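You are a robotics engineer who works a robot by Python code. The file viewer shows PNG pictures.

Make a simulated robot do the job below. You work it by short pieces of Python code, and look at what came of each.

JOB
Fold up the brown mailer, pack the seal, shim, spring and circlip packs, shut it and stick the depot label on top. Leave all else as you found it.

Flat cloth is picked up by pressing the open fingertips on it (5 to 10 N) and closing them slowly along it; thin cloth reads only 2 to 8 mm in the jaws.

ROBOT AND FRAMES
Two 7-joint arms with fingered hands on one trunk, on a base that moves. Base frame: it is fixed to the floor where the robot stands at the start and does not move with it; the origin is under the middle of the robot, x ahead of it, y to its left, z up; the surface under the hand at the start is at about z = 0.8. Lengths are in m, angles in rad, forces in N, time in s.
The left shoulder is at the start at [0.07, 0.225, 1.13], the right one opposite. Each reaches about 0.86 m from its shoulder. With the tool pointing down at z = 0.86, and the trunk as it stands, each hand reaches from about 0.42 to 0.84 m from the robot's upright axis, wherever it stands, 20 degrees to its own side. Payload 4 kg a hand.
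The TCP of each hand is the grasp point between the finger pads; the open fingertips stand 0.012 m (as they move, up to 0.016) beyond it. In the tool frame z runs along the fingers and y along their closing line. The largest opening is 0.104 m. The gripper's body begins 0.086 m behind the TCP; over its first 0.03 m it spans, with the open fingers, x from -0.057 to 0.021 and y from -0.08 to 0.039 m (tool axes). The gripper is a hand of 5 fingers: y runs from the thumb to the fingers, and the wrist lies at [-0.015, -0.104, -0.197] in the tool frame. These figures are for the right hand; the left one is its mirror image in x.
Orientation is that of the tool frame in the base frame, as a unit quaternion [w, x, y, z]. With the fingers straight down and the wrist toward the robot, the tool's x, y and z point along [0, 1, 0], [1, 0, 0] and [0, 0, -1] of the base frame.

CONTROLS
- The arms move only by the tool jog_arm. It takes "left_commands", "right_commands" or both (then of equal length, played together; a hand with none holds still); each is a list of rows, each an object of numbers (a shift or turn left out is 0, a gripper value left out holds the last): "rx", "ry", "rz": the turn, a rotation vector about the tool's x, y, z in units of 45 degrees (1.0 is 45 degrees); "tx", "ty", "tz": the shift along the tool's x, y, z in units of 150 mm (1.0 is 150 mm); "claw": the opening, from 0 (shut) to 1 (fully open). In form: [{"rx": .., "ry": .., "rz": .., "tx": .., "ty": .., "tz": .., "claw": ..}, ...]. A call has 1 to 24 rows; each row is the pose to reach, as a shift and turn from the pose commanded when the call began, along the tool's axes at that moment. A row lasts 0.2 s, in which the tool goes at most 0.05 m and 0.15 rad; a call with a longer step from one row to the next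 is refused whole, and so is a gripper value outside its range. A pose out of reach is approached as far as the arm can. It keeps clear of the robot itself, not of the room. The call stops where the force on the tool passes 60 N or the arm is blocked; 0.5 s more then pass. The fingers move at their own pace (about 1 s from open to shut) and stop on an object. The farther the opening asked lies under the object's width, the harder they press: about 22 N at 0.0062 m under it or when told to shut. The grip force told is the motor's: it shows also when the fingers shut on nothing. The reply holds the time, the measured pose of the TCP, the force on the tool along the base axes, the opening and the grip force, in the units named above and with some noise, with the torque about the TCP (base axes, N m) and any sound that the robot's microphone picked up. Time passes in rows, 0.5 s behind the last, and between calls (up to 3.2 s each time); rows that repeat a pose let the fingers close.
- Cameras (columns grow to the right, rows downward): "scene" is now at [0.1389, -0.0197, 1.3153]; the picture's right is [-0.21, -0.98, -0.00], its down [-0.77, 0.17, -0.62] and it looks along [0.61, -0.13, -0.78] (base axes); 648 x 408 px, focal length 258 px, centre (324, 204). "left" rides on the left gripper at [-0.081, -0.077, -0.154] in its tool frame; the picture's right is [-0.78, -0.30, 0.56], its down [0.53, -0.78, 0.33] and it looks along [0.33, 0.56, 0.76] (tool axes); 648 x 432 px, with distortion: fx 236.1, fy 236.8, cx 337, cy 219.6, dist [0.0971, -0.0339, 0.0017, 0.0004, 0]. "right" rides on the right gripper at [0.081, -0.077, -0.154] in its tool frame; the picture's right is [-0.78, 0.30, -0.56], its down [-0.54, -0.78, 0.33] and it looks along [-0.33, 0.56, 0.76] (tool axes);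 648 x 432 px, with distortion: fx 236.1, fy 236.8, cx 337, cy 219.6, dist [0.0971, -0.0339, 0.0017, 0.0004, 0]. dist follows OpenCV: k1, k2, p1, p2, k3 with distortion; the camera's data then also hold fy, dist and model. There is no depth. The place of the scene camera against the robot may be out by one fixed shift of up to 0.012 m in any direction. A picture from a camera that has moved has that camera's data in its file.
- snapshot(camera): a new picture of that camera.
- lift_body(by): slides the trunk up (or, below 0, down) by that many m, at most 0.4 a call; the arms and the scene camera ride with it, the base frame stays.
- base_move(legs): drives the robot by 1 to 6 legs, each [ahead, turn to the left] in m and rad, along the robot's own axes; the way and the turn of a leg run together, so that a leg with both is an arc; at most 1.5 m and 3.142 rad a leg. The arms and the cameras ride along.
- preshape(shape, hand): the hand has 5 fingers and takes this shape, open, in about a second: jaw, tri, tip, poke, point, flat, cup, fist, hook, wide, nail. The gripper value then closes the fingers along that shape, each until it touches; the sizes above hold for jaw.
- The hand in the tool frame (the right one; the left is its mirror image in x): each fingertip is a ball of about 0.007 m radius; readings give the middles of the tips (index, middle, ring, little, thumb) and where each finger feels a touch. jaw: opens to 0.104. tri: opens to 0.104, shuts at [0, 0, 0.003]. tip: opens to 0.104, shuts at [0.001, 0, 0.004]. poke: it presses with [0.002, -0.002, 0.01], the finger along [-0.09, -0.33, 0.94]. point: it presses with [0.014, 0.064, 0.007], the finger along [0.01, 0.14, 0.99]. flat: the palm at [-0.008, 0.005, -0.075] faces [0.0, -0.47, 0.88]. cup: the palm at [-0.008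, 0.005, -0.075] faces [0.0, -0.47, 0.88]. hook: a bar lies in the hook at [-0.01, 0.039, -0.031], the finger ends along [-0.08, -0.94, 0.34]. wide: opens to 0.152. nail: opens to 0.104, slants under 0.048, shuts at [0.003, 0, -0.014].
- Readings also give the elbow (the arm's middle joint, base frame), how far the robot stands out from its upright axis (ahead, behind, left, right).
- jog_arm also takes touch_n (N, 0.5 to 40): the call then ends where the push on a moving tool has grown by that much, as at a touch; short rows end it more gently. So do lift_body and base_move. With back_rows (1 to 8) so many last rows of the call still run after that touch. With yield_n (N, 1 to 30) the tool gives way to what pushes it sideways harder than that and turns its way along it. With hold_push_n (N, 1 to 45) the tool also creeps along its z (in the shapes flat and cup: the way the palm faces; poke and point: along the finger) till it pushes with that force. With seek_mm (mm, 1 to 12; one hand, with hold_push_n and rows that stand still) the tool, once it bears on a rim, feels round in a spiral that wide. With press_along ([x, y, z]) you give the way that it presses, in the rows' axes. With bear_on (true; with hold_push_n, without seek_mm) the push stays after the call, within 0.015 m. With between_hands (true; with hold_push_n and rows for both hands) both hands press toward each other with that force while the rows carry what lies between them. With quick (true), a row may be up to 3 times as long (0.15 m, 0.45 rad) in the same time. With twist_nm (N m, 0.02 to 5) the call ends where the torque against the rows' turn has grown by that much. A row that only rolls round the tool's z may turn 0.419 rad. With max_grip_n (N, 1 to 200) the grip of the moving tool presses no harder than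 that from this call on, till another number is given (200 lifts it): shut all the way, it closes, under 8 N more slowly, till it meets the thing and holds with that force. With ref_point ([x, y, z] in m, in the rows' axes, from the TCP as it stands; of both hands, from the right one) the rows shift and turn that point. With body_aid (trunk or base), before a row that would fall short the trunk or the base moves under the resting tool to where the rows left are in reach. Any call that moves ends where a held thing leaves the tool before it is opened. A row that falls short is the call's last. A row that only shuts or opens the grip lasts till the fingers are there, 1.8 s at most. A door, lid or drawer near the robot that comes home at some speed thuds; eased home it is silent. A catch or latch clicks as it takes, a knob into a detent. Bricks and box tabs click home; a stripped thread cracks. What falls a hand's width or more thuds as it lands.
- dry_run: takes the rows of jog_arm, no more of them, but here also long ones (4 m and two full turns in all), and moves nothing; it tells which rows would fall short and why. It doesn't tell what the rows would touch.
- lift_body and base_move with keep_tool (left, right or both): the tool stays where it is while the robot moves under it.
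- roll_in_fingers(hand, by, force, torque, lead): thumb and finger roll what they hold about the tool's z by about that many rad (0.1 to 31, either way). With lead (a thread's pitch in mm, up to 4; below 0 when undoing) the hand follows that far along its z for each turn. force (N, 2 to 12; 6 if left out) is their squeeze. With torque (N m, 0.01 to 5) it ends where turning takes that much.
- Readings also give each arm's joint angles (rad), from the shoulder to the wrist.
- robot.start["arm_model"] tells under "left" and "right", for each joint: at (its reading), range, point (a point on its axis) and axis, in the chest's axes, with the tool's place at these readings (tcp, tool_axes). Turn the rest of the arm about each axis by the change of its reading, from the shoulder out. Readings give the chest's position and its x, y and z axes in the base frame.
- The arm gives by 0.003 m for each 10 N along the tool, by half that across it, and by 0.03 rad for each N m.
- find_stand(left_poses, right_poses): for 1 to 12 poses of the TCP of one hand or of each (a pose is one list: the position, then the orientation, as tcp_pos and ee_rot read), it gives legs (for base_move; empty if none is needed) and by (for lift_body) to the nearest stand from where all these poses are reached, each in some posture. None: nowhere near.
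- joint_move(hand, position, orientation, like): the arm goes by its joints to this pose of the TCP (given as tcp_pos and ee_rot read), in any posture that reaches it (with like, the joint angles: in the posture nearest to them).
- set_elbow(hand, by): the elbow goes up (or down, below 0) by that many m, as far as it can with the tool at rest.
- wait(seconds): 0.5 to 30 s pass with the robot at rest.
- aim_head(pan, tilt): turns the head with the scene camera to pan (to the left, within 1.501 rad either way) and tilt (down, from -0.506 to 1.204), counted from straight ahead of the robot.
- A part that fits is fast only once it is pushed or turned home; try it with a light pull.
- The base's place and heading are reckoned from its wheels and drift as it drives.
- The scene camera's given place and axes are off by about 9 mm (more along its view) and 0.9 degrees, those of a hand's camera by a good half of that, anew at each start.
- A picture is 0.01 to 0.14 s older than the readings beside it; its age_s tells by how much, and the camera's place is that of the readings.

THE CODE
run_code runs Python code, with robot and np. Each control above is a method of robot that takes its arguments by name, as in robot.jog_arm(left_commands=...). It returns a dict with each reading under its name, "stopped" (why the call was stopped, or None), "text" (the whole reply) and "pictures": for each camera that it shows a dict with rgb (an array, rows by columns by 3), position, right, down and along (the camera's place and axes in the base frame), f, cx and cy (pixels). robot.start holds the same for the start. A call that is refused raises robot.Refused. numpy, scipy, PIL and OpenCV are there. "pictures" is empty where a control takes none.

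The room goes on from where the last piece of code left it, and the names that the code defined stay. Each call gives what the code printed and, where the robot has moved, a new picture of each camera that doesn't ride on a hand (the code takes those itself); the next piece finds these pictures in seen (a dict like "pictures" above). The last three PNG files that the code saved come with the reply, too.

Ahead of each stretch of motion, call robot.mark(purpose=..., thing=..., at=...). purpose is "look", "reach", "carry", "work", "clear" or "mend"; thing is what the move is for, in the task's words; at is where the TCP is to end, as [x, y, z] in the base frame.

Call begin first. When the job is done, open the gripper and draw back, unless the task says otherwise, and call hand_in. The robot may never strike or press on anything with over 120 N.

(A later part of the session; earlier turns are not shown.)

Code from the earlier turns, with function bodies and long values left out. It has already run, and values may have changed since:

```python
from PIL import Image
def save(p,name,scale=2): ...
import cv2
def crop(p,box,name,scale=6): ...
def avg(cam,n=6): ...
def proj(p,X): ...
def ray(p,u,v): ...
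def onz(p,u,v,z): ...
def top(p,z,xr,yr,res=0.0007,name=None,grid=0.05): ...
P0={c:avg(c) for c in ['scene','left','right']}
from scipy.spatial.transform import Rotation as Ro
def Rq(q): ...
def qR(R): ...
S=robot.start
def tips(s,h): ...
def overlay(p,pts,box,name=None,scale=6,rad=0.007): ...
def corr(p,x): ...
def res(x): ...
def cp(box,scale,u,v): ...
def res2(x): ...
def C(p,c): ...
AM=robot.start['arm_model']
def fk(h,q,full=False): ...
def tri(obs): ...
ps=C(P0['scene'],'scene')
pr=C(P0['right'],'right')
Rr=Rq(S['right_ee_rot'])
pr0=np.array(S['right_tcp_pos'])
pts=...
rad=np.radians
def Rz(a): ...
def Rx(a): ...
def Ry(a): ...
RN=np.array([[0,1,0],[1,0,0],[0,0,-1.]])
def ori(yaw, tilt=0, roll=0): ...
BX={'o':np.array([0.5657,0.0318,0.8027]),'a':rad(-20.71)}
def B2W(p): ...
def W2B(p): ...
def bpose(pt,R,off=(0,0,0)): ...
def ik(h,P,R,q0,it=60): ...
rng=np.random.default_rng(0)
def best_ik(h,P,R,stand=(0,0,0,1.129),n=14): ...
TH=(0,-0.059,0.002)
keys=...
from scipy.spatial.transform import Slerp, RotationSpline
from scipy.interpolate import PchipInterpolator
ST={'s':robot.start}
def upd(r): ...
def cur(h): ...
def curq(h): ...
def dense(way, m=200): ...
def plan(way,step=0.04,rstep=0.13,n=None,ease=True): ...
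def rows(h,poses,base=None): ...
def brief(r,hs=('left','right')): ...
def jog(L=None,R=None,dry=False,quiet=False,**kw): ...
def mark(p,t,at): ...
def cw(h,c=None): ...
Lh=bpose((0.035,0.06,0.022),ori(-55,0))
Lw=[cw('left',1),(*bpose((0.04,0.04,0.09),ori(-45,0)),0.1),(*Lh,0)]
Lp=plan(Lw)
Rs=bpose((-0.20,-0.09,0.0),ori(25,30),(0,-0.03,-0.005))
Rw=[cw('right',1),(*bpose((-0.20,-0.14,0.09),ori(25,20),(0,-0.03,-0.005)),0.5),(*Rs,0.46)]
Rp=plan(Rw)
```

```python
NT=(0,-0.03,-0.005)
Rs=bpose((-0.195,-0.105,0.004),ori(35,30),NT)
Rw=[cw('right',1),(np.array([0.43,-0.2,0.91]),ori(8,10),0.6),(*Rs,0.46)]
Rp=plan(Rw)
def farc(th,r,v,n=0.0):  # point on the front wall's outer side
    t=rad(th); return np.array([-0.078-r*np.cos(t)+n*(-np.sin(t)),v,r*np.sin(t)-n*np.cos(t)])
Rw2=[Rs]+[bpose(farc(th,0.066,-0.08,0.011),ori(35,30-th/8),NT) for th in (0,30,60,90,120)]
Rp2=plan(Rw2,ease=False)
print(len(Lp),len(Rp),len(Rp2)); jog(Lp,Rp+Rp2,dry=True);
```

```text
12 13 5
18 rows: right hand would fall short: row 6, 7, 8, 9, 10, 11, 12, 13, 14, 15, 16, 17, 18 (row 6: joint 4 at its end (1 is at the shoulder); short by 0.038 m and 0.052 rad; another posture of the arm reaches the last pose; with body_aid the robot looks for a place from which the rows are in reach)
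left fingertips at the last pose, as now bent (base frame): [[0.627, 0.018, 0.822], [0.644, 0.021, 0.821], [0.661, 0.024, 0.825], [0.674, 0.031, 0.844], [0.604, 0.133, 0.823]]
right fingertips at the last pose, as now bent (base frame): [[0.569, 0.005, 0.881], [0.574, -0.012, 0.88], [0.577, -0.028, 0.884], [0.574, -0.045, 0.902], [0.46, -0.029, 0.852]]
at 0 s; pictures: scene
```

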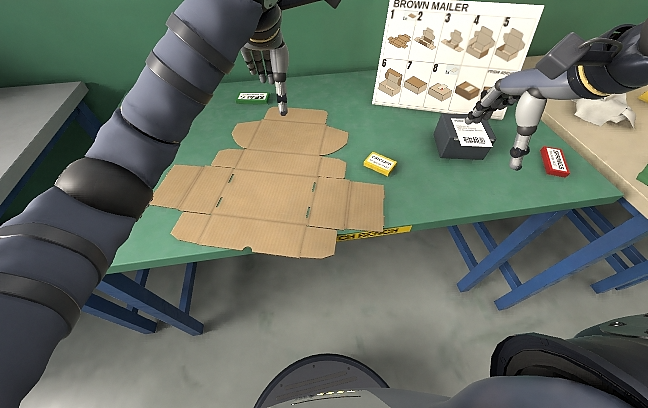

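```python
def chest(): s=ST['s']; return np.array(s['chest position']),np.array(s['chest axes']).T
def wd(h,poses,ch=None):
    c,Rc=ch or chest(); sh=c+Rc@np.array([0.07,0.225 if h=='left' else -0.225,0])
    return np.round([np.linalg.norm(p[0]+p[1]@np.array([-0.015 if h=='right' else 0.015,-0.104,-0.197])-sh) for p in poses],2)
Rw=[cw('right',1),(np.array([0.47,-0.30,0.94]),ori(0,3),0.8),(np.array([0.44,-0.15,0.86]),ori(8,15),0.55),(*Rs,0.46)]
Rp=plan(Rw); print(wd('right',Rp+Rp2))
jog(Lp,Rp+Rp2,dry=True);
```

```text
[0.3  0.3  0.3  0.3  0.28 0.27 0.26 0.25 0.25 0.25 0.26 0.27 0.28 0.29 0.32 0.32 0.31 0.32 0.35]
19 rows: right hand would fall short: row 10, 11, 12, 13, 14, 15, 16, 17, 18, 19 (row 10: joint 1, 2, 4 at its end (1 is at the shoulder); short by 0.033 m and 0.052 rad; another posture of the arm reaches the last pose; with body_aid the robot looks for a place from which the rows are in reach)
left fingertips at the last pose, as now bent (base frame): [[0.627, 0.018, 0.822], [0.644, 0.021, 0.821], [0.661, 0.024, 0.825], [0.674, 0.031, 0.844], [0.604, 0.133, 0.823]]
right fingertips at the last pose, as now bent (base frame): [[0.569, 0.005, 0.881], [0.574, -0.012, 0.88], [0.577, -0.028, 0.884], [0.574, -0.045, 0.902], [0.46, -0.029, 0.852]]
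at 0 s; pictures: scene
```

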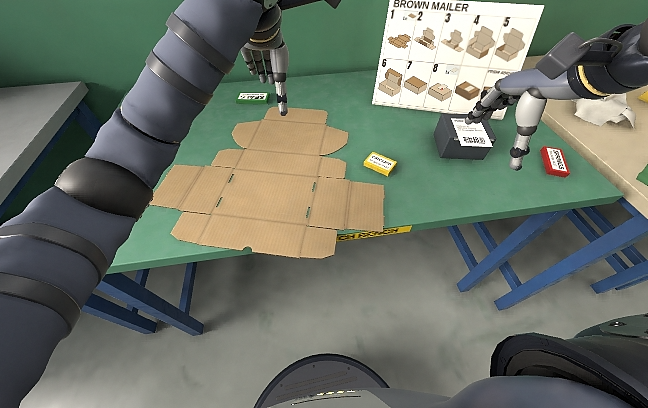

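```python
def ikn(h,P,R,q0,it=12,ns=0.25):
    lo,hi=np.array(AM[h]['range']).T; q=np.array(q0,float); mid=(lo+hi)/2; half=(hi-lo)/2
    for i in range(it):
        p,Rt,pts,axs=fk(h,q,True)
        e=np.r_[P-p,0.3*Ro.from_matrix(R@Rt.T).as_rotvec()]
        J=np.vstack([np.cross(axs,p-pts).T,0.3*axs.T])
        Ji=J.T@np.linalg.inv(J@J.T+1e-4*np.eye(6)); dq=Ji@e
        if i<3:
            g=np.exp(-(q-lo)/0.3)-np.exp(-(hi-q)/0.3); z=(np.eye(7)-Ji@J)@g*ns; dq+=z*min(1,0.08/(np.abs(z).max()+1e-9))
        elif np.linalg.norm(e)<2e-4: break
        dq*=min(1,0.4/np.abs(dq).max()); q=np.clip(q+dq,lo+0.01,hi-0.01)
    return q,np.linalg.norm(e)
def track(h,poses,q0,ch=None):
    c,Rc=ch or chest(); lo,hi=np.array(AM[h]['range']).T; q=np.array(q0); out=[]
    for p in poses:
        q,e=ikn(h,Rc.T@(p[0]-c),Rc.T@p[1],q); out.append((q.copy(),e,np.minimum(q-lo,hi-q).min(),c+Rc@fk(h,q,True)[2][3]))
    return out
def sols(h,P,R,ch=None,n=30):
    c,Rc=ch or chest(); lo,hi=np.array(AM[h]['range']).T; out=[]
    for i in range(n):
        q,e=ik(h,Rc.T@(P-c),Rc.T@R,lo+(hi-lo)*rng.uniform(0.1,0.9,7),40)
        if e>1e-3: continue
        for k in range(8): q,e=ikn(h,Rc.T@(P-c),Rc.T@R,q)
        if e<1e-3 and all(np.abs(q-o).max()>0.4 for o in out): out.append(q)
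    return out
def CH(x,z,y=0,a=0): return (np.array([x,y,z]),Rz(a))
def barc(th,r,v,n=0.0):
    t=rad(th); return np.array([0.078+r*np.cos(t)+n*np.sin(t),v,r*np.sin(t)-n*np.cos(t)])
def backR(th,tilt): return Ry(-rad(th))@ori(90,tilt)
seqA=[Rs]+Rp2
seqB=plan([bpose((0.2,-0.2,0.12),ori(70,20)),bpose((0.23,-0.18,0.007),ori(90,20),NT),bpose(barc(20,0.13,-0.14,0.008),backR(5,45),NT),bpose(barc(60,0.12,-0.13,0.008),backR(40,65),NT),bpose(barc(120,0.11,-0.13,0.008),backR(80,70),NT)],ease=False)
seqC=plan([bpose((0,-0.25,0.12),ori(90,20)),bpose((0,-0.29,0.007),ori(90,20),NT),bpose((0,-0.24,0.12),ori(90,30),NT),bpose((0,-0.07,0.12),ori(90,10),NT),bpose((0,-0.11,0.03),ori(90,0))],ease=False)
for z,xb in [(1.129,0.1),(1.22,0.13)]:
  print('z',z)
  for q in sols('right',*Rs,CH(0,z)):
    tA=track('right',seqA,q,CH(0,z))
    link=plan([seqA[-1],bpose((-0.02,-0.15,0.14),ori(50,20)),seqB[0]],ease=False)
    tB=track('right',link+seqB,tA[-1][0],CH(xb,z))
    tC=track('right',plan([seqB[-1],seqC[0]],ease=False)+seqC,tB[-1][0],CH(xb,z))
    print(np.round(q,2),'elb',tA[0][3],[(round(min(t[2] for t in T),2),round(max(t[1] for t in T),3)) for T in (tA,tB,tC)]); print('    ',np.round(tB[-1][0],2),tB[-1][3],np.round(tC[-1][0],2),tC[-1][3])
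```

```text
z 1.129
[ 0.33  0.43 -1.35  2.34 -0.64 -1.47  1.11] elb [ 0.1661 -0.3446  0.8364] [(np.float64(0.18), np.float64(0.0)), (np.float64(0.01), np.float64(0.08)), (np.float64(0.23), np.float64(0.0))]
     [ 0.    0.45 -0.09  1.98  1.98 -1.24 -2.64] [ 0.1907 -0.3655  0.8306] [ 0.81  0.76 -1.01  2.11  1.16 -1.17 -0.08] [ 0.3583 -0.4404  0.9639]
[-0.13  0.24 -0.96  2.34 -0.72 -1.15  0.71] elb [ 0.0438 -0.2904  0.8061] [(np.float64(0.18), np.float64(0.0)), (np.float64(0.01), np.float64(0.076)), (np.float64(0.23), np.float64(0.0))]
     [ 0.    0.43 -0.08  1.98  1.96 -1.26 -2.63] [ 0.1902 -0.3597  0.8279] [ 0.8   0.76 -1.    2.11  1.15 -1.17 -0.09] [ 0.358  -0.4401  0.9632]
[ 1.73 -0.23 -2.53  2.34 -2.85  1.84 -0.43] elb [ 0.387  -0.1382  1.1637] [(np.float64(0.01), np.float64(0.008)), (np.float64(0.01), np.float64(0.742)), (np.float64(0.01), np.float64(0.699))]
     [ 0.37 -0.1   0.34  1.89 -1.56  1.85 -2.99] [ 0.3074 -0.1983  0.8297] [ 1.47  0.85 -1.79  2.11 -1.86  0.71 -2.99] [ 0.4017 -0.4587  1.1006]
[ 0.11  0.37 -1.16  2.34  2.45  1.33 -2.21] elb [ 0.111  -0.3263  0.8172] [(np.float64(0.01), np.float64(0.035)), (np.float64(0.01), np.float64(0.629)), (np.float64(0.23), np.float64(0.0))]
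     [ 0.01  0.49 -0.13  1.98  2.02 -1.19 -2.66] [ 0.1923 -0.3784  0.8372] [ 0.82  0.77 -1.02  2.11  1.16 -1.16 -0.08] [ 0.3589 -0.4413  0.9657]
[-0.67 -0.35 -0.56  2.34  2.71  0.65  2.95] elb [-0.1064 -0.1029  0.8773] [(np.float64(0.01), np.float64(0.013)), (np.float64(0.01), np.float64(0.328)), (np.float64(0.01), np.float64(0.263))]
     [ 1.83 -0.24  2.56  1.99  1.7   2.   -1.46] [ 0.4865 -0.1583  1.1968] [ 2.23 -0.39  2.56  2.23  2.01  1.17  0.46] [ 0.4236 -0.1091  1.3066]
[ 1.02  0.37 -1.97  2.34 -0.36 -1.8   1.7 ] elb [ 0.319  -0.3362  0.9425] [(np.float64(0.18), np.float64(0.0)), (np.float64(0.01), np.float64(0.087)), (np.float64(0.23), np.float64(0.0))]
     [ 0.01  0.48 -0.11  1.98  2.   -1.21 -2.65] [ 0.1917 -0.374   0.8349] [ 0.81  0.76 -1.01  2.11  1.16 -1.17 -0.08] [ 0.3587 -0.441   0.9651]
z 1.22
[ 0.65  0.46 -1.82  2.09 -0.65 -1.51  1.62] elb [ 0.238  -0.3576  0.9683] [(np.float64(0.42), np.float64(0.0)), (np.float64(0.01), np.float64(0.067)), (np.float64(0.23), np.float64(0.0))]
     [-0.15  0.35 -0.07  1.84  1.94 -1.34 -2.9 ] [ 0.1733 -0.3373  0.9104] [ 0.46  0.7  -0.9   2.07  0.94 -1.11 -0.22] [ 0.3269 -0.4264  0.9909]
[ 0.41  0.49 -1.57  2.09  2.4   1.37 -1.69] elb [ 0.1807 -0.3619  0.9404] [(np.float64(0.01), np.float64(0.068)), (np.float64(0.01), np.float64(0.196)), (np.float64(0.23), np.float64(0.0))]
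     [-0.15  0.35 -0.07  1.84  1.94 -1.34 -2.91] [ 0.1734 -0.3378  0.9105] [ 0.46  0.7  -0.9   2.07  0.94 -1.11 -0.22] [ 0.3269 -0.4264  0.991 ]
[-0.2   0.29 -0.93  2.09  2.28  0.9  -2.18] elb [ 0.0246 -0.3098  0.9038] [(np.float64(0.01), np.float64(0.055)), (np.float64(0.01), np.float64(0.203)), (np.float64(0.23), np.float64(0.0))]
     [-0.15  0.35 -0.07  1.84  1.94 -1.34 -2.91] [ 0.1734 -0.3378  0.9105] [ 0.46  0.7  -0.9   2.07  0.94 -1.11 -0.22] [ 0.3269 -0.4264  0.991 ]
[ 0.24  0.48 -1.39  2.09 -0.79 -1.25  1.33] elb [ 0.1418 -0.3577  0.9261] [(np.float64(0.42), np.float64(0.0)), (np.float64(0.01), np.float64(0.067)), (np.float64(0.23), np.float64(0.0))]
     [-0.15  0.35 -0.07  1.84  1.94 -1.35 -2.9 ] [ 0.1732 -0.3364  0.91  ] [ 0.46  0.7  -0.9   2.07  0.94 -1.11 -0.22] [ 0.3268 -0.4263  0.9908]
[-0.19  0.3  -0.94  2.09 -0.87 -0.91  0.98] elb [ 0.0255 -0.3105  0.9039] [(np.float64(0.42), np.float64(0.0)), (np.float64(0.01), np.float64(0.066)), (np.float64(0.23), np.float64(0.0))]
     [-0.15  0.34 -0.06  1.84  1.93 -1.35 -2.9 ] [ 0.1729 -0.3342  0.9093] [ 0.46  0.7  -0.89  2.07  0.94 -1.11 -0.23] [ 0.3266 -0.4262  0.9906]
[-0.52 -0.05 -0.58  2.09 -0.72 -0.54  0.43] elb [-0.073  -0.2095  0.9223] [(np.float64(0.39), np.float64(0.0)), (np.float64(0.01), np.float64(0.064)), (np.float64(0.24), np.float64(0.0))]
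     [-0.15  0.33 -0.06  1.84  1.93 -1.36 -2.9 ] [ 0.1727 -0.3322  0.9086] [ 0.46  0.7  -0.89  2.07  0.94 -1.11 -0.23] [ 0.3265 -0.426   0.9904]
at 0 s; pictures: none, as the robot has not moved
```

```python
P_,R_=cur('left')
Lw=[(P_+[0,0,0.09],R_,1),(*bpose((0.04,0.04,0.10),ori(-45,0)),0.1),(*Lh,0)]
Lp=plan(Lw); T=track('left',Lp,curq('left'),CH(0,1.219)); print(wd('left',Lp,CH(0,1.219)))
for t in T[::3]+T[-1:]: print(np.round(t[0],2),round(t[1],4),t[3])
for q in sols('left',*Lh,CH(0,1.219)): print('sol',np.round(q,2))
def backL(roll): return ori(-90,0)
Lh2=bpose((0.0,0.06,0.012),Ry(-rad(25))@ori(-90,0)); print(Lh2)
for q in sols('left',*Lh2,CH(0.13,1.219)): print('hold2',np.round(q,2))
for q in sols('left',*bpose((0,0.29,0.007),ori(-90,20),NT),CH(0.15,1.219)): print('side',np.round(q,2))
```

```text
[0.51 0.5  0.49 0.49 0.49 0.49 0.5  0.51 0.53 0.55 0.57 0.58]
[ 1.33  0.04 -0.9   1.44  0.59 -1.81  0.87] 0.0 [0.3934 0.224  1.1511]
[ 1.29  0.29 -1.03  1.54  0.88 -1.47  0.6 ] 0.0 [0.3809 0.3032 1.1386]
[ 1.18  0.43 -1.11  1.48  1.13 -1.17  0.09] 0.0 [0.3576 0.3464 1.1105]
[ 1.07  0.43 -1.14  1.23  1.43 -1.04 -0.6 ] 0.0 [0.3433 0.3476 1.0792]
[ 1.02  0.38 -1.14  1.04  1.53 -1.03 -0.91] 0.0 [0.3401 0.3322 1.0616]
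sol [ 1.13  0.42 -1.39  1.04 -1.41  0.91  2.22]
sol [ 0.9   0.32 -0.87  1.04 -1.83  1.16  2.21]
sol [ 0.88  0.3  -0.81  1.04  1.27 -1.19 -0.95]
sol [ 0.72  0.02 -0.19  1.04  0.73 -1.48 -1.13]
sol [ 1.39  0.4  -1.92  1.04 -0.88  0.69  2.07]
(array([0.5869, 0.0879, 0.8147]), array([[ 0.8477, -0.3536,  0.3953],
       [-0.3205, -0.9354, -0.1495],
       [ 0.4226,  0.    , -0.9063]]))
hold2 [ 1.7   0.57 -2.52  1.84 -2.76 -0.11 -2.87]
hold2 [ 0.54  0.73 -0.93  1.84 -1.82  0.97  1.77]
hold2 [ 0.26  0.45 -0.47  1.84 -2.03  1.33  1.63]
hold2 [ 0.3   0.52 -0.55  1.84  1.16 -1.26 -1.48]
hold2 [ 1.43  0.77 -2.11  1.84  1.84 -0.29 -1.39]
hold2 [ 0.9   0.84 -1.41  1.84  1.49 -0.69 -1.31]
hold2 [ 1.06  0.84 -1.62  1.84 -1.58  0.57  1.84]
side [ 0.87  0.67 -0.95  0.81  2.01 -1.69 -1.97]
side [1.37 0.04 2.27 0.81 1.57 1.88 0.34]
side [ 0.95  0.7  -1.18  0.81 -0.96  1.62  1.13]
side [ 1.21  0.72 -1.83  0.81 -0.48  1.49  0.97]
side [ 1.36  0.03  2.24  0.81 -1.55 -1.89 -2.8 ]
at 0 s; pictures: none, as the robot has not moved
```

```python
mark('reach','brown mailer',Lh[0])
r=upd(robot.lift_body(by=0.09))
Lp=plan([cw('left',1),(*bpose((0.04,0.04,0.10),ori(-45,0)),0.1),(*Lh,0)])
r=jog(Lp); print(r['text'])
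def snap(c,n=3): return C(avg(c,n),c)
p1=snap('scene'); save(p1,'a.png',2.2); pl1=snap('left'); save(pl1,'b.png',1.8)
```

```text
t 4.5 stopped: None
  left W [0.6185 0.0757 0.8249] B [0.0339 0.0597 0.0222] F [-0.6, 0.4, -1.4] w 0.0 g 22.2 q [ 0.91  0.33 -0.91  1.04  1.35 -1.14 -0.94] elb [0.3288, 0.3161, 1.036]
  * left joints allow a turn about the tool's z of [0.698, -2.967]
t: 4.5
left_tcp_pos: [0.6185, 0.0757, 0.8249]
left_ee_rot: [0.003, 0.992, 0.124, -0.002]
left_force: [-0.6, 0.4, -1.4]
left_torque: [0.0, 0.0, 0.01]
left_grip_width: 0.0
left_grasp_force: 22.2
left_shape: jaw
left_fingertips: [[-0.006, 0.0042, 0.0049], [0.0107, 0.0033, 0.003], [0.0279, 0.0041, 0.0005], [0.0438, 0.0072, -0.0119], [0.0001, -0.0048, 0.0035]]
left_joint angles: [0.911, 0.326, -0.906, 1.037, 1.351, -1.141, -0.939]
left_elbow: [0.3288, 0.3161, 1.036]
right_tcp_pos: [0.4048, -0.3656, 1.1192]
right_ee_rot: [0.0, 0.707, 0.707, 0.0]
right_force: [0.5, 0.1, 0.1]
right_torque: [0.0, 0.02, -0.03]
right_grip_width: 0.1035
right_grasp_force: 0.0
right_shape: jaw
right_fingertips: [[0.0065, 0.0586, 0.0027], [-0.0107, 0.0592, 0.0039], [-0.0279, 0.0589, -0.0003], [-0.0431, 0.0568, -0.0194], [0.0001, -0.059, 0.0022]]
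right_joint angles: [0.29, 2.283, -0.325, 2.316, 1.7, -0.602, 0.689]
right_elbow: [0.0277, -0.4788, 1.4251]
left joints allow a turn about the tool's z of: [0.698, -2.967]
trunk travel left (down, up): [-0.715, 0.225]
robot x, y, heading: [-0.0008, -0.001, 0.0]
stands out: [0.685, 0.27, 0.397, 0.558]
chest position: [0.0004, 0.0001, 1.2214]
chest axes: [[1.0, 0.0, -0.0001], [0.0, 1.0, 0.0001], [0.0001, -0.0001, 1.0]]
head pan, tilt: [-0.216, 0.902]
at 4 s; pictures: scene, a.png, b.png
```

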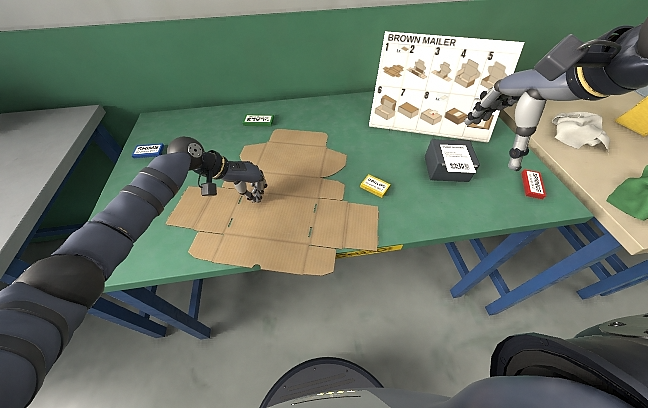

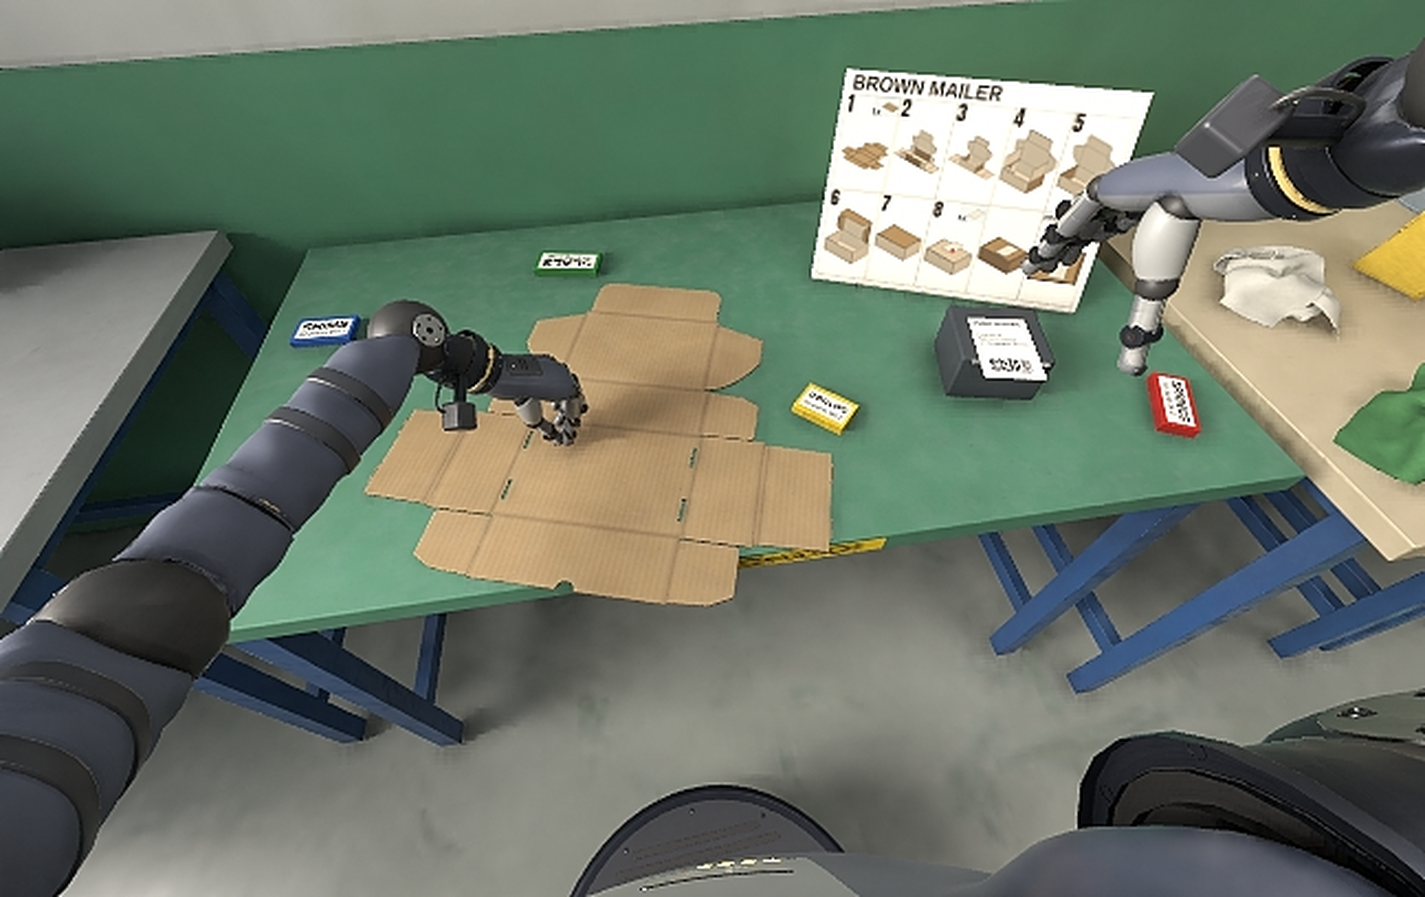

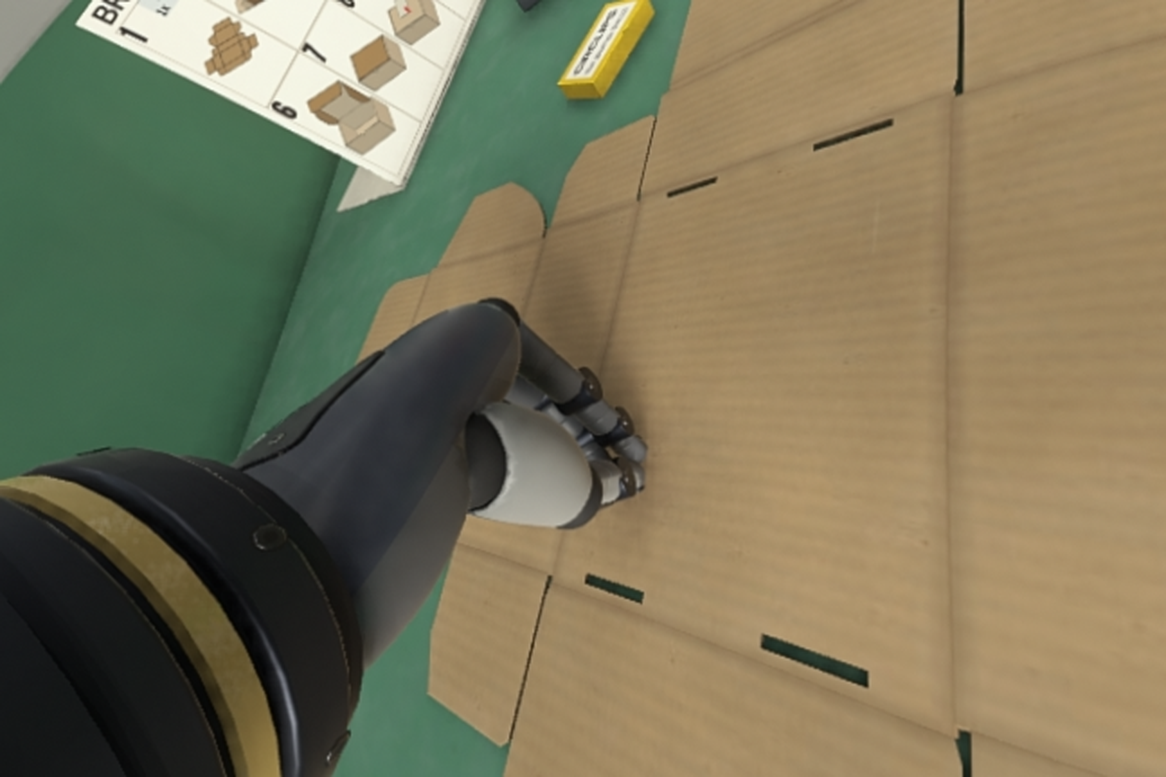

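```python
mark('work','brown mailer',B2W((0.034,0.06,0.011)))
P_,R_=cur('left')
r=jog([(P_+[0,0,-0.004],R_)]*4,hold_push_n=10,bear_on=True); print(r['left_fingertips'])
Rpre=bpose((-0.185,-0.14,0.09),ori(35,27),NT)
mark('reach','brown mailer front wall',Rs[0])
r=upd(robot.preshape(shape='nail',hand='right')); print(r['right_fingertips'],r['right_grip_width'])
q,e=ik('right',Rpre[0]-chest()[0],Rpre[1],[0.45,0.5,-1.55,2.2,-0.75,-1.37,1.45]); print(q,e,Rpre[0])
r=upd(robot.joint_move(hand='right',position=Rpre[0].tolist(),orientation=qR(Rpre[1]),like=q.tolist())); brief(r)
p2=snap('scene'); save(p2,'a.png',2.2); pr2=snap('right'); save(pr2,'b.png',1.8)
```

```text
t 5.7 stopped: None
  left W [0.6205 0.0729 0.814 ] B [0.0367 0.0578 0.0113] F [2.5, -0.4, 9.3] w 0.0 g 22.0 q [ 0.9   0.31 -0.9   1.    1.35 -1.12 -0.96] elb [0.3274, 0.3122, 1.0335]
  * left_mean force [0.67, 0.36, 6.77]
  * left_still pressing with 10
  * right_mean force [-0.12, 0.41, -0.14]
  * left joints allow a turn about the tool's z of [0.524, -2.967]
[[-0.0071, 0.0031, 0.0035], [0.0113, 0.003, 0.0038], [0.0272, 0.0026, -0.0006], [0.0436, 0.0062, -0.0117], [0.0023, -0.0011, 0.0003]]
[[-0.0002, 0.0583, 0.003], [-0.0089, -0.0035, -0.0431], [-0.0251, -0.0079, -0.0524], [-0.0366, -0.0076, -0.0548], [0.0001, -0.059, 0.0022]] 0.0987
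[ 0.494   0.5806 -1.4777  2.3974 -0.5226 -1.5166  1.2666] 0.00019880028647303492 [ 0.3712 -0.0266  0.9019]
t 10.5 stopped: None
  left W [0.6202 0.0726 0.8149] B [0.0365 0.0574 0.0122] F [1.5, -0.4, 9.0] w 0.0 g 22.3 q [ 0.9   0.31 -0.9   1.    1.35 -1.12 -0.96] elb [0.3289, 0.3131, 1.0324]
  right W [ 0.3699 -0.0266  0.9016] B [-0.1625 -0.1239  0.0989] F [-0.3, 0.1, -0.4] w 0.0989 g 0.0 q [ 0.48  0.58 -1.47  2.4  -0.52 -1.52  1.25] elb [0.2045, -0.391, 0.9687]
  * left_still pressing with 10
at 11 s; pictures: scene, a.png, b.png
```

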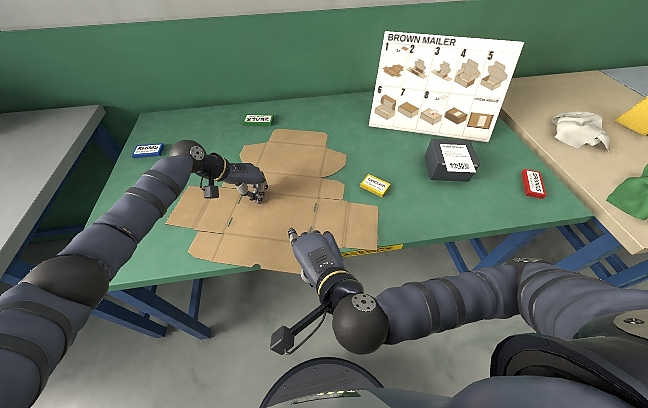

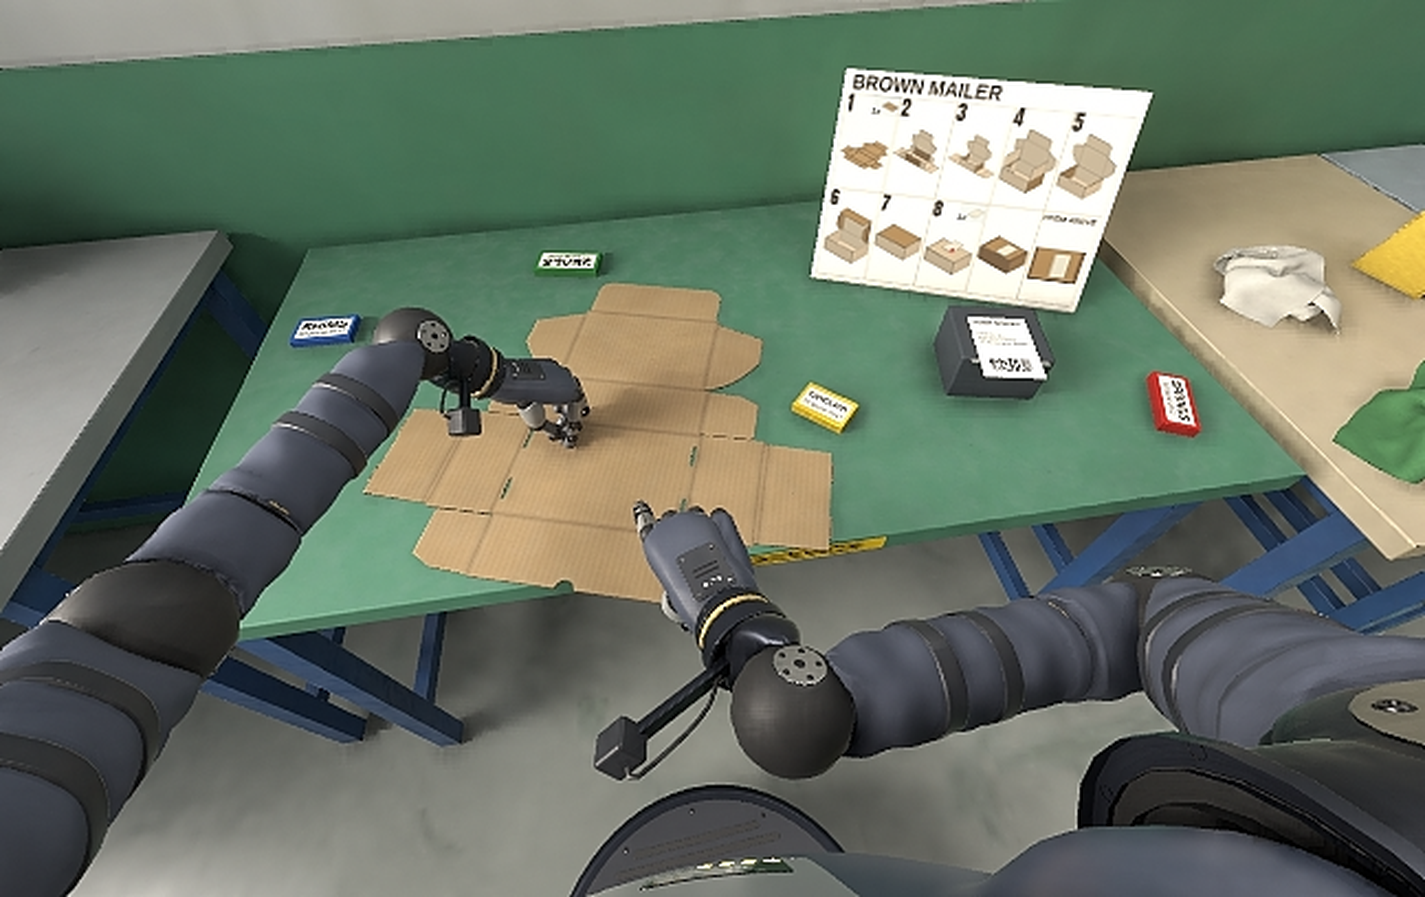

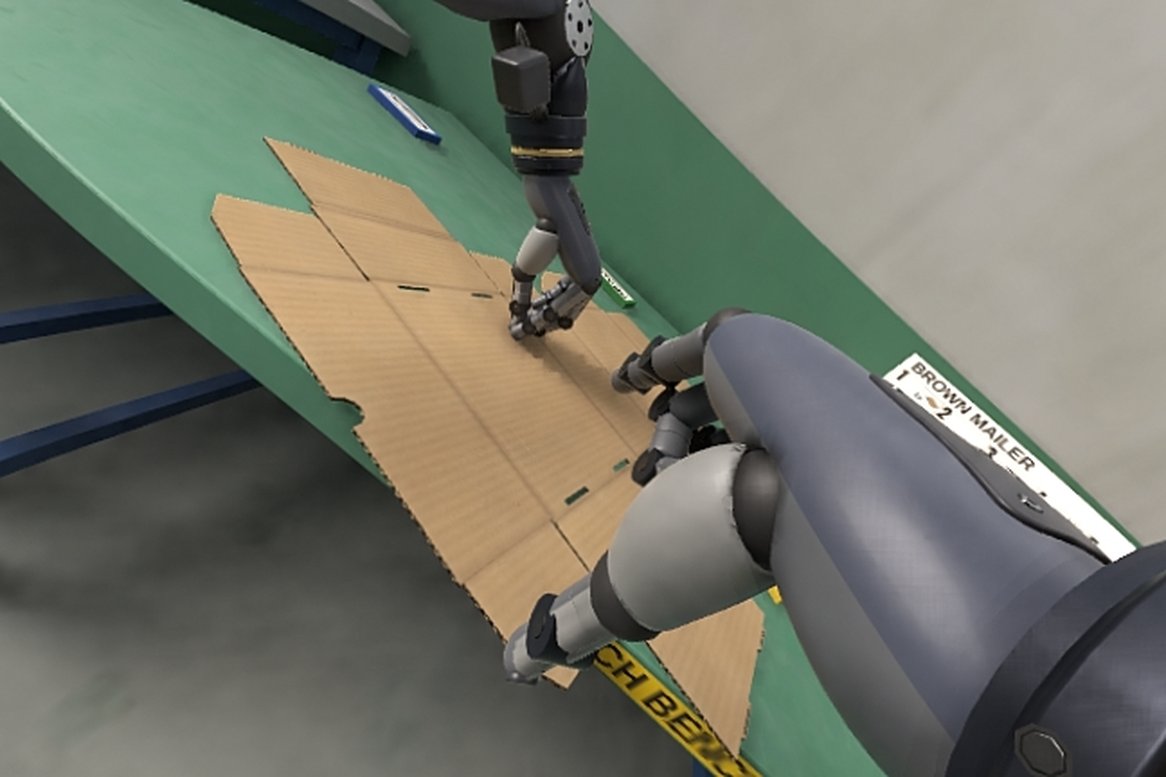

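```python
D=dict(a=0.078,b=0.118,be=0.1155,H=0.081,L=0.150,bl=0.106,T=0.076,ho=0.083,sp=0.007,hi=0.079)
A=dict(F=0,B=0,lid=0,tuck=0,wR=0,wL=0,eFR=0,eFL=0,eBR=0,eBL=0,oR=0,oL=0,sR=0,sL=0,iR=0,iL=0)
def hinge(p,ax,ang):
    M=np.eye(4); M[:3,:3]=Ro.from_rotvec(np.array(ax,float)*rad(ang)).as_matrix(); p=np.array(p,float); M[:3,3]=p-M[:3,:3]@p; return M
def frames(A):
    a,b,be,H,L,bl,ho,sp=[D[k] for k in ('a','b','be','H','L','bl','ho','sp')]
    M={'base':np.eye(4)}
    M['F']=hinge((-a,0,0),(0,1,0),A['F']); M['B']=hinge((a,0,0),(0,-1,0),A['B'])
    M['lid']=M['B']@hinge((a+H,0,0),(0,-1,0),A['lid']); M['tuck']=M['lid']@hinge((a+H+L,0,0),(0,-1,0),A['tuck'])
    for s,n in ((1,'L'),(-1,'R')):
        M['eF'+n]=M['F']@hinge((0,s*be,0),(s,0,0),A['eF'+n]); M['eB'+n]=M['B']@hinge((0,s*be,0),(s,0,0),A['eB'+n])
        M['w'+n]=M['lid']@hinge((0,s*bl,0),(s,0,0),A['w'+n])
        M['o'+n]=hinge((0,s*b,0),(s,0,0),A['o'+n]); M['s'+n]=M['o'+n]@hinge((0,s*(b+ho),0),(s,0,0),A['s'+n]); M['i'+n]=M['s'+n]@hinge((0,s*(b+ho+sp),0),(s,0,0),A['i'+n])
    return M
def flat():
    a,b,be,H,L,bl,T,ho,sp,hi=[D[k] for k in ('a','b','be','H','L','bl','T','ho','sp','hi')]
    rect=lambda u0,u1,v0,v1:[(u0,v0),(u1,v0),(u1,v1),(u0,v1)]
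    G={'base':rect(-a,a,-b,b),'F':rect(-a-H,-a,-be,be),'B':rect(a,a+H,-be,be),'lid':rect(a+H,a+H+L,-bl,bl),'tuck':rect(a+H+L,a+H+L+T,-0.101,0.101)}
    for s,n in ((1,'L'),(-1,'R')):
        e=[(0.080,be),(0.154,be),(0.154,0.162),(0.141,0.187),(0.080,0.187)]
        G['eB'+n]=[(u,s*v) for u,v in e]; G['eF'+n]=[(-u,s*v) for u,v in e]
        G['w'+n]=[(u,s*v) for u,v in [(0.160,bl),(0.168,0.13),(0.19,0.158),(0.224,0.180),(0.275,0.180),(0.302,bl)]]
        G['o'+n]=rect(-a,a,s*b,s*(b+ho)); G['s'+n]=rect(-0.07,0.07,s*(b+ho),s*(b+ho+sp)); G['i'+n]=rect(-0.07,0.07,s*(b+ho+sp),s*(b+ho+sp+hi))
    return G
def polys(A):
    M=frames(A); return {k:np.array([(M[k]@[u,v,0,1])[:3] for u,v in g]) for k,g in flat().items()}
def pp(k,u,v,n=0,A_=None): return (frames(A_ or A)[k]@[u,v,n,1])[:3]
def show(p,name=None,box=None,scale=2,A_=None,only=None,pts=(),col=(255,0,0)):
    box=box or (0,0,p['rgb'].shape[1],p['rgb'].shape[0])
    im=Image.fromarray(p['rgb']).crop(box); im=np.array(im.resize((int(im.width*scale),int(im.height*scale)),Image.LANCZOS))
    ov=im.copy()
    def px(X): return ((proj(p,X)+0.5-np.array(box[:2]))*scale-0.5)
    def vis(X): d=X-p['position']; return (d@p['along'])/np.linalg.norm(d,axis=-1)>0.5
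    for k,g in polys(A_ or A).items():
        if only is not None and k not in only: continue
        for i in range(len(g)):
            X=B2W(np.linspace(g[i],g[(i+1)%len(g)],14)); X=X[vis(X)]
            if len(X)>1: cv2.polylines(ov,[(px(X)*16).round().astype(np.int32)],False,col,1,cv2.LINE_AA,4)
    for X in pts:
        c=px(np.array(X)); cv2.circle(ov,(int(round(c[0])),int(round(c[1]))),max(2,int(p['f']*0.007/((X-p['position'])@p['along'])*scale)),(0,255,255),1)
    im=cv2.addWeighted(im,0.3,ov,0.7,0)
    if name: Image.fromarray(im).save(name)
    return im
show(pr2,'a.png',scale=2)
Rs=bpose((-0.178,-0.095,-0.012),ori(35,30),(0,-0.031,-0.005))
r=jog(R=plan([cw('right',1),(*bpose((-0.185,-0.11,0.035),ori(35,29),NT),0.5),(*Rs,0.46)],step=0.03)); print(r['right_fingertips'])
pr3=snap('right'); show(pr3,'b.png',scale=2,pts=tips(ST['s'],'right'));
```

```text
t 12.0 stopped: None
  right W [0.3955 0.0143 0.8013] B [-0.153  -0.0766 -0.0014] F [-0.4, -0.6, 0.2] w 0.0383 g 0.0 q [ 0.42  0.46 -1.54  2.01 -0.71 -1.3   1.46] elb [0.1939, -0.3537, 0.9434]
  * left_still pressing with 10
  * right joints allow a turn about the tool's z of [1.571, -2.094]
[[0.0026, 0.0251, -0.0114], [-0.0089, -0.0043, -0.0487], [-0.0255, -0.0082, -0.057], [-0.0357, -0.0086, -0.0629], [0.0006, -0.0254, -0.0125]]
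at 12 s; pictures: scene, a.png, b.png
```

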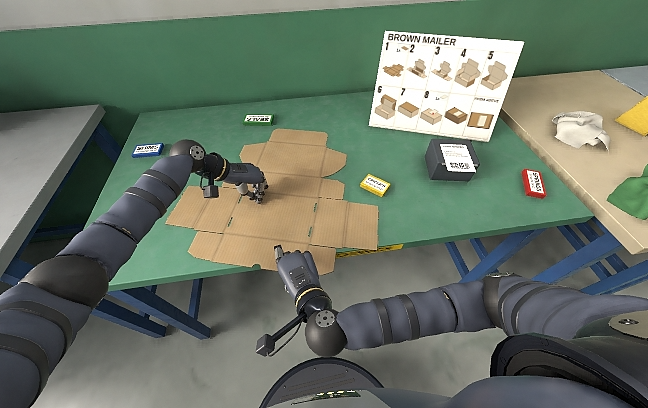

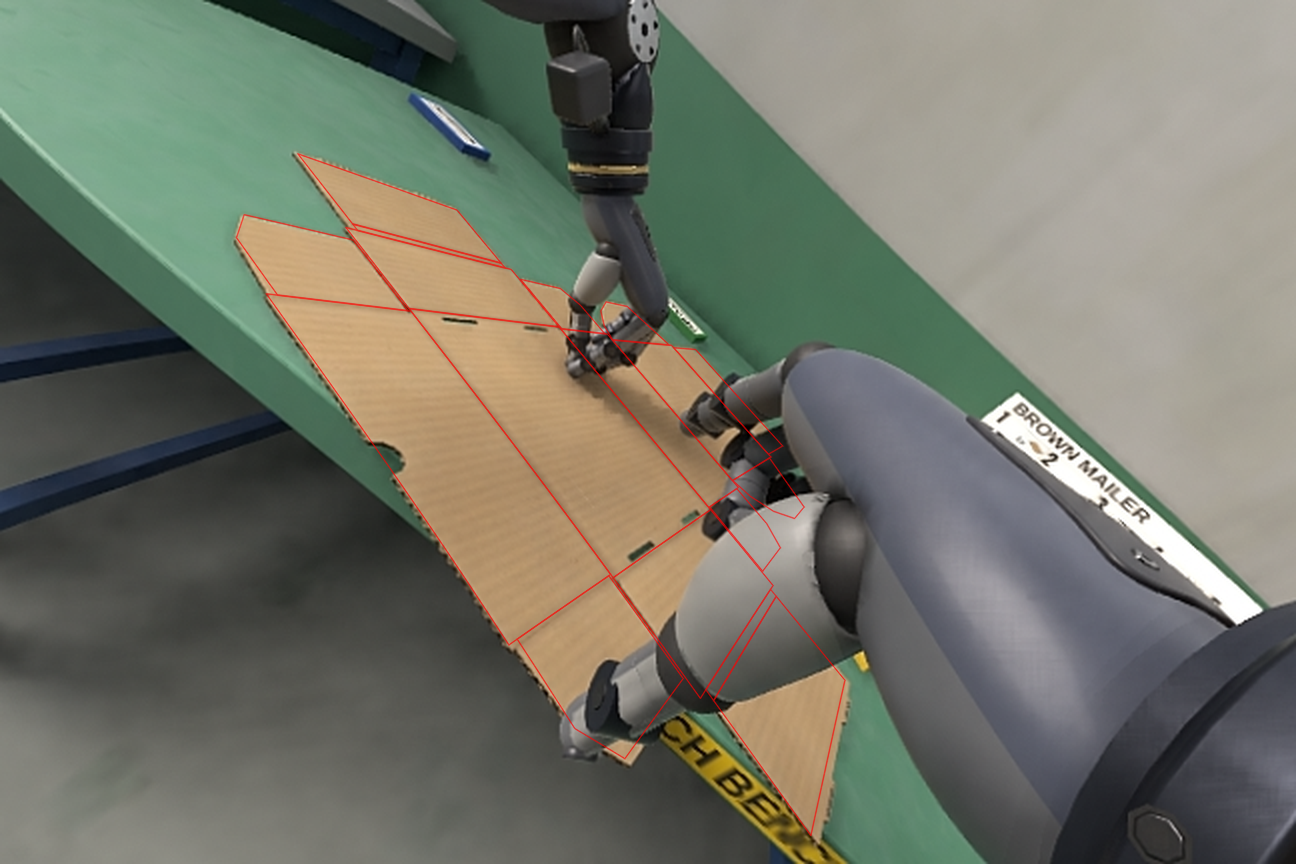

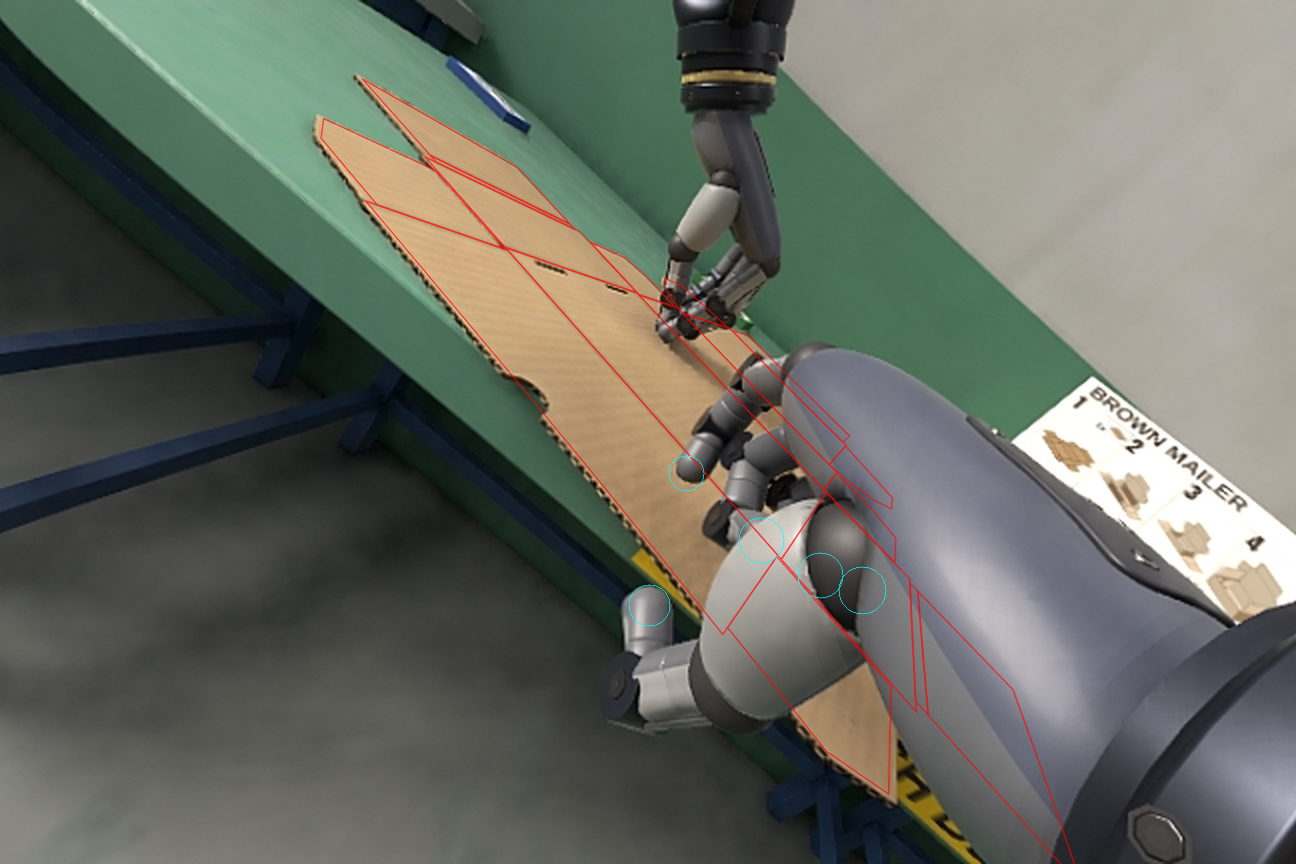

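```python
THN=np.array([0.0006,-0.0254,-0.0125])
mark('work','brown mailer front wall',bpose(farc(90,0.066,-0.09,0.0105),ori(35,25),THN)[0])
way=[cw('right'),bpose((-0.168,-0.098,-0.015),ori(35,35),THN),bpose((-0.149,-0.095,-0.013),ori(35,35),THN)]
ps_=plan(way[:2],n=1)+plan(way[1:],n=2)+[bpose(farc(th,0.070-th/90*0.004,-0.095+th/90*0.005,0.0105),ori(35,35-th/9),THN) for th in (10,25,40,55,70,82,90)]
r=jog(R=ps_)
A['F']=90
pr=snap('right'); pl=snap('left'); 
Image.fromarray(np.hstack([show(pr,scale=1.3),show(pl,scale=1.3)])).save('a.png')
```

```text
t 14.5 stopped: None
  right W [ 0.476  -0.0159  0.871 ] B [-0.067  -0.0763  0.0683] F [-4.6, -0.7, -1.8] w 0.0478 g 0.1 q [ 0.64  0.54 -1.36  2.09 -0.29 -1.27  1.29] elb [0.2477, -0.3786, 0.9879]
  * left_still pressing with 10
  * right_touch [None, None, None, None, [-0.003, -0.0265, -0.0092]]
  * right joints allow a turn about the tool's z of [1.396, -1.745]
at 15 s; pictures: scene, a.png
```

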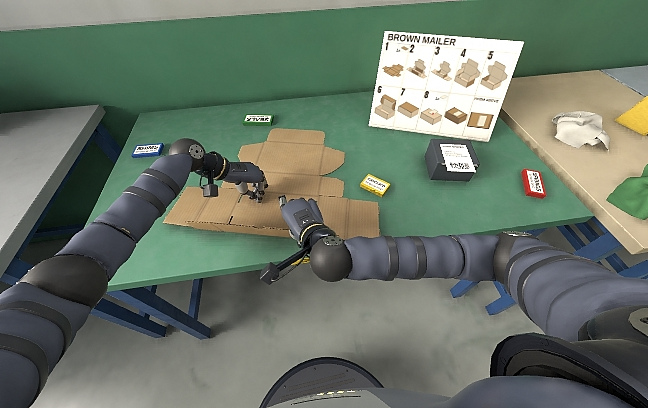

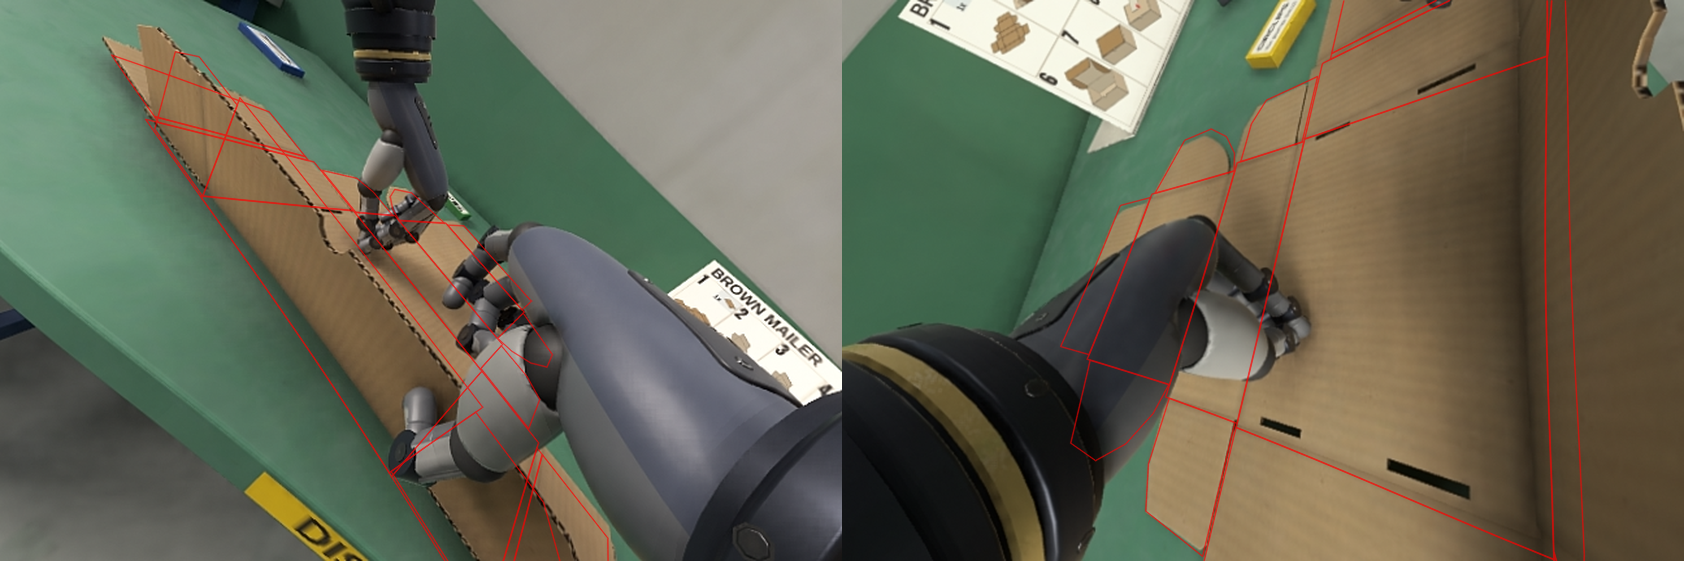

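```python
print(ST['s']['right_fingertips'],ST['s']['left_force'],cur('left')[0],ST['s']['left_fingertips']); print(W2B(tips(ST['s'],'right')))
ps=snap('scene'); show(ps,'a.png',(150,110,410,290),5); save(pr,'b.png',2); save(pl,'c.png',2)
```

```text
[[0.0006, 0.0307, -0.0143], [-0.0086, -0.0043, -0.0469], [-0.0248, -0.007, -0.0554], [-0.0371, -0.0081, -0.0625], [0.0017, -0.0318, -0.0138]] [3.8, -1.9, 8.8] [0.6212 0.0721 0.8182] [[-0.0075, 0.0019, 0.0039], [0.0117, 0.0043, 0.0034], [0.0272, 0.0026, -0.0006], [0.0436, 0.0062, -0.0117], [0.0029, -0.0005, 0.0009]]
[[-0.0496 -0.0635  0.0944]
 [-0.0816 -0.0972  0.1088]
 [-0.0773 -0.114   0.1153]
 [-0.0735 -0.1264  0.1212]
 [-0.0964 -0.0948  0.0672]]
at 15 s; pictures: a.png, b.png, c.png
```

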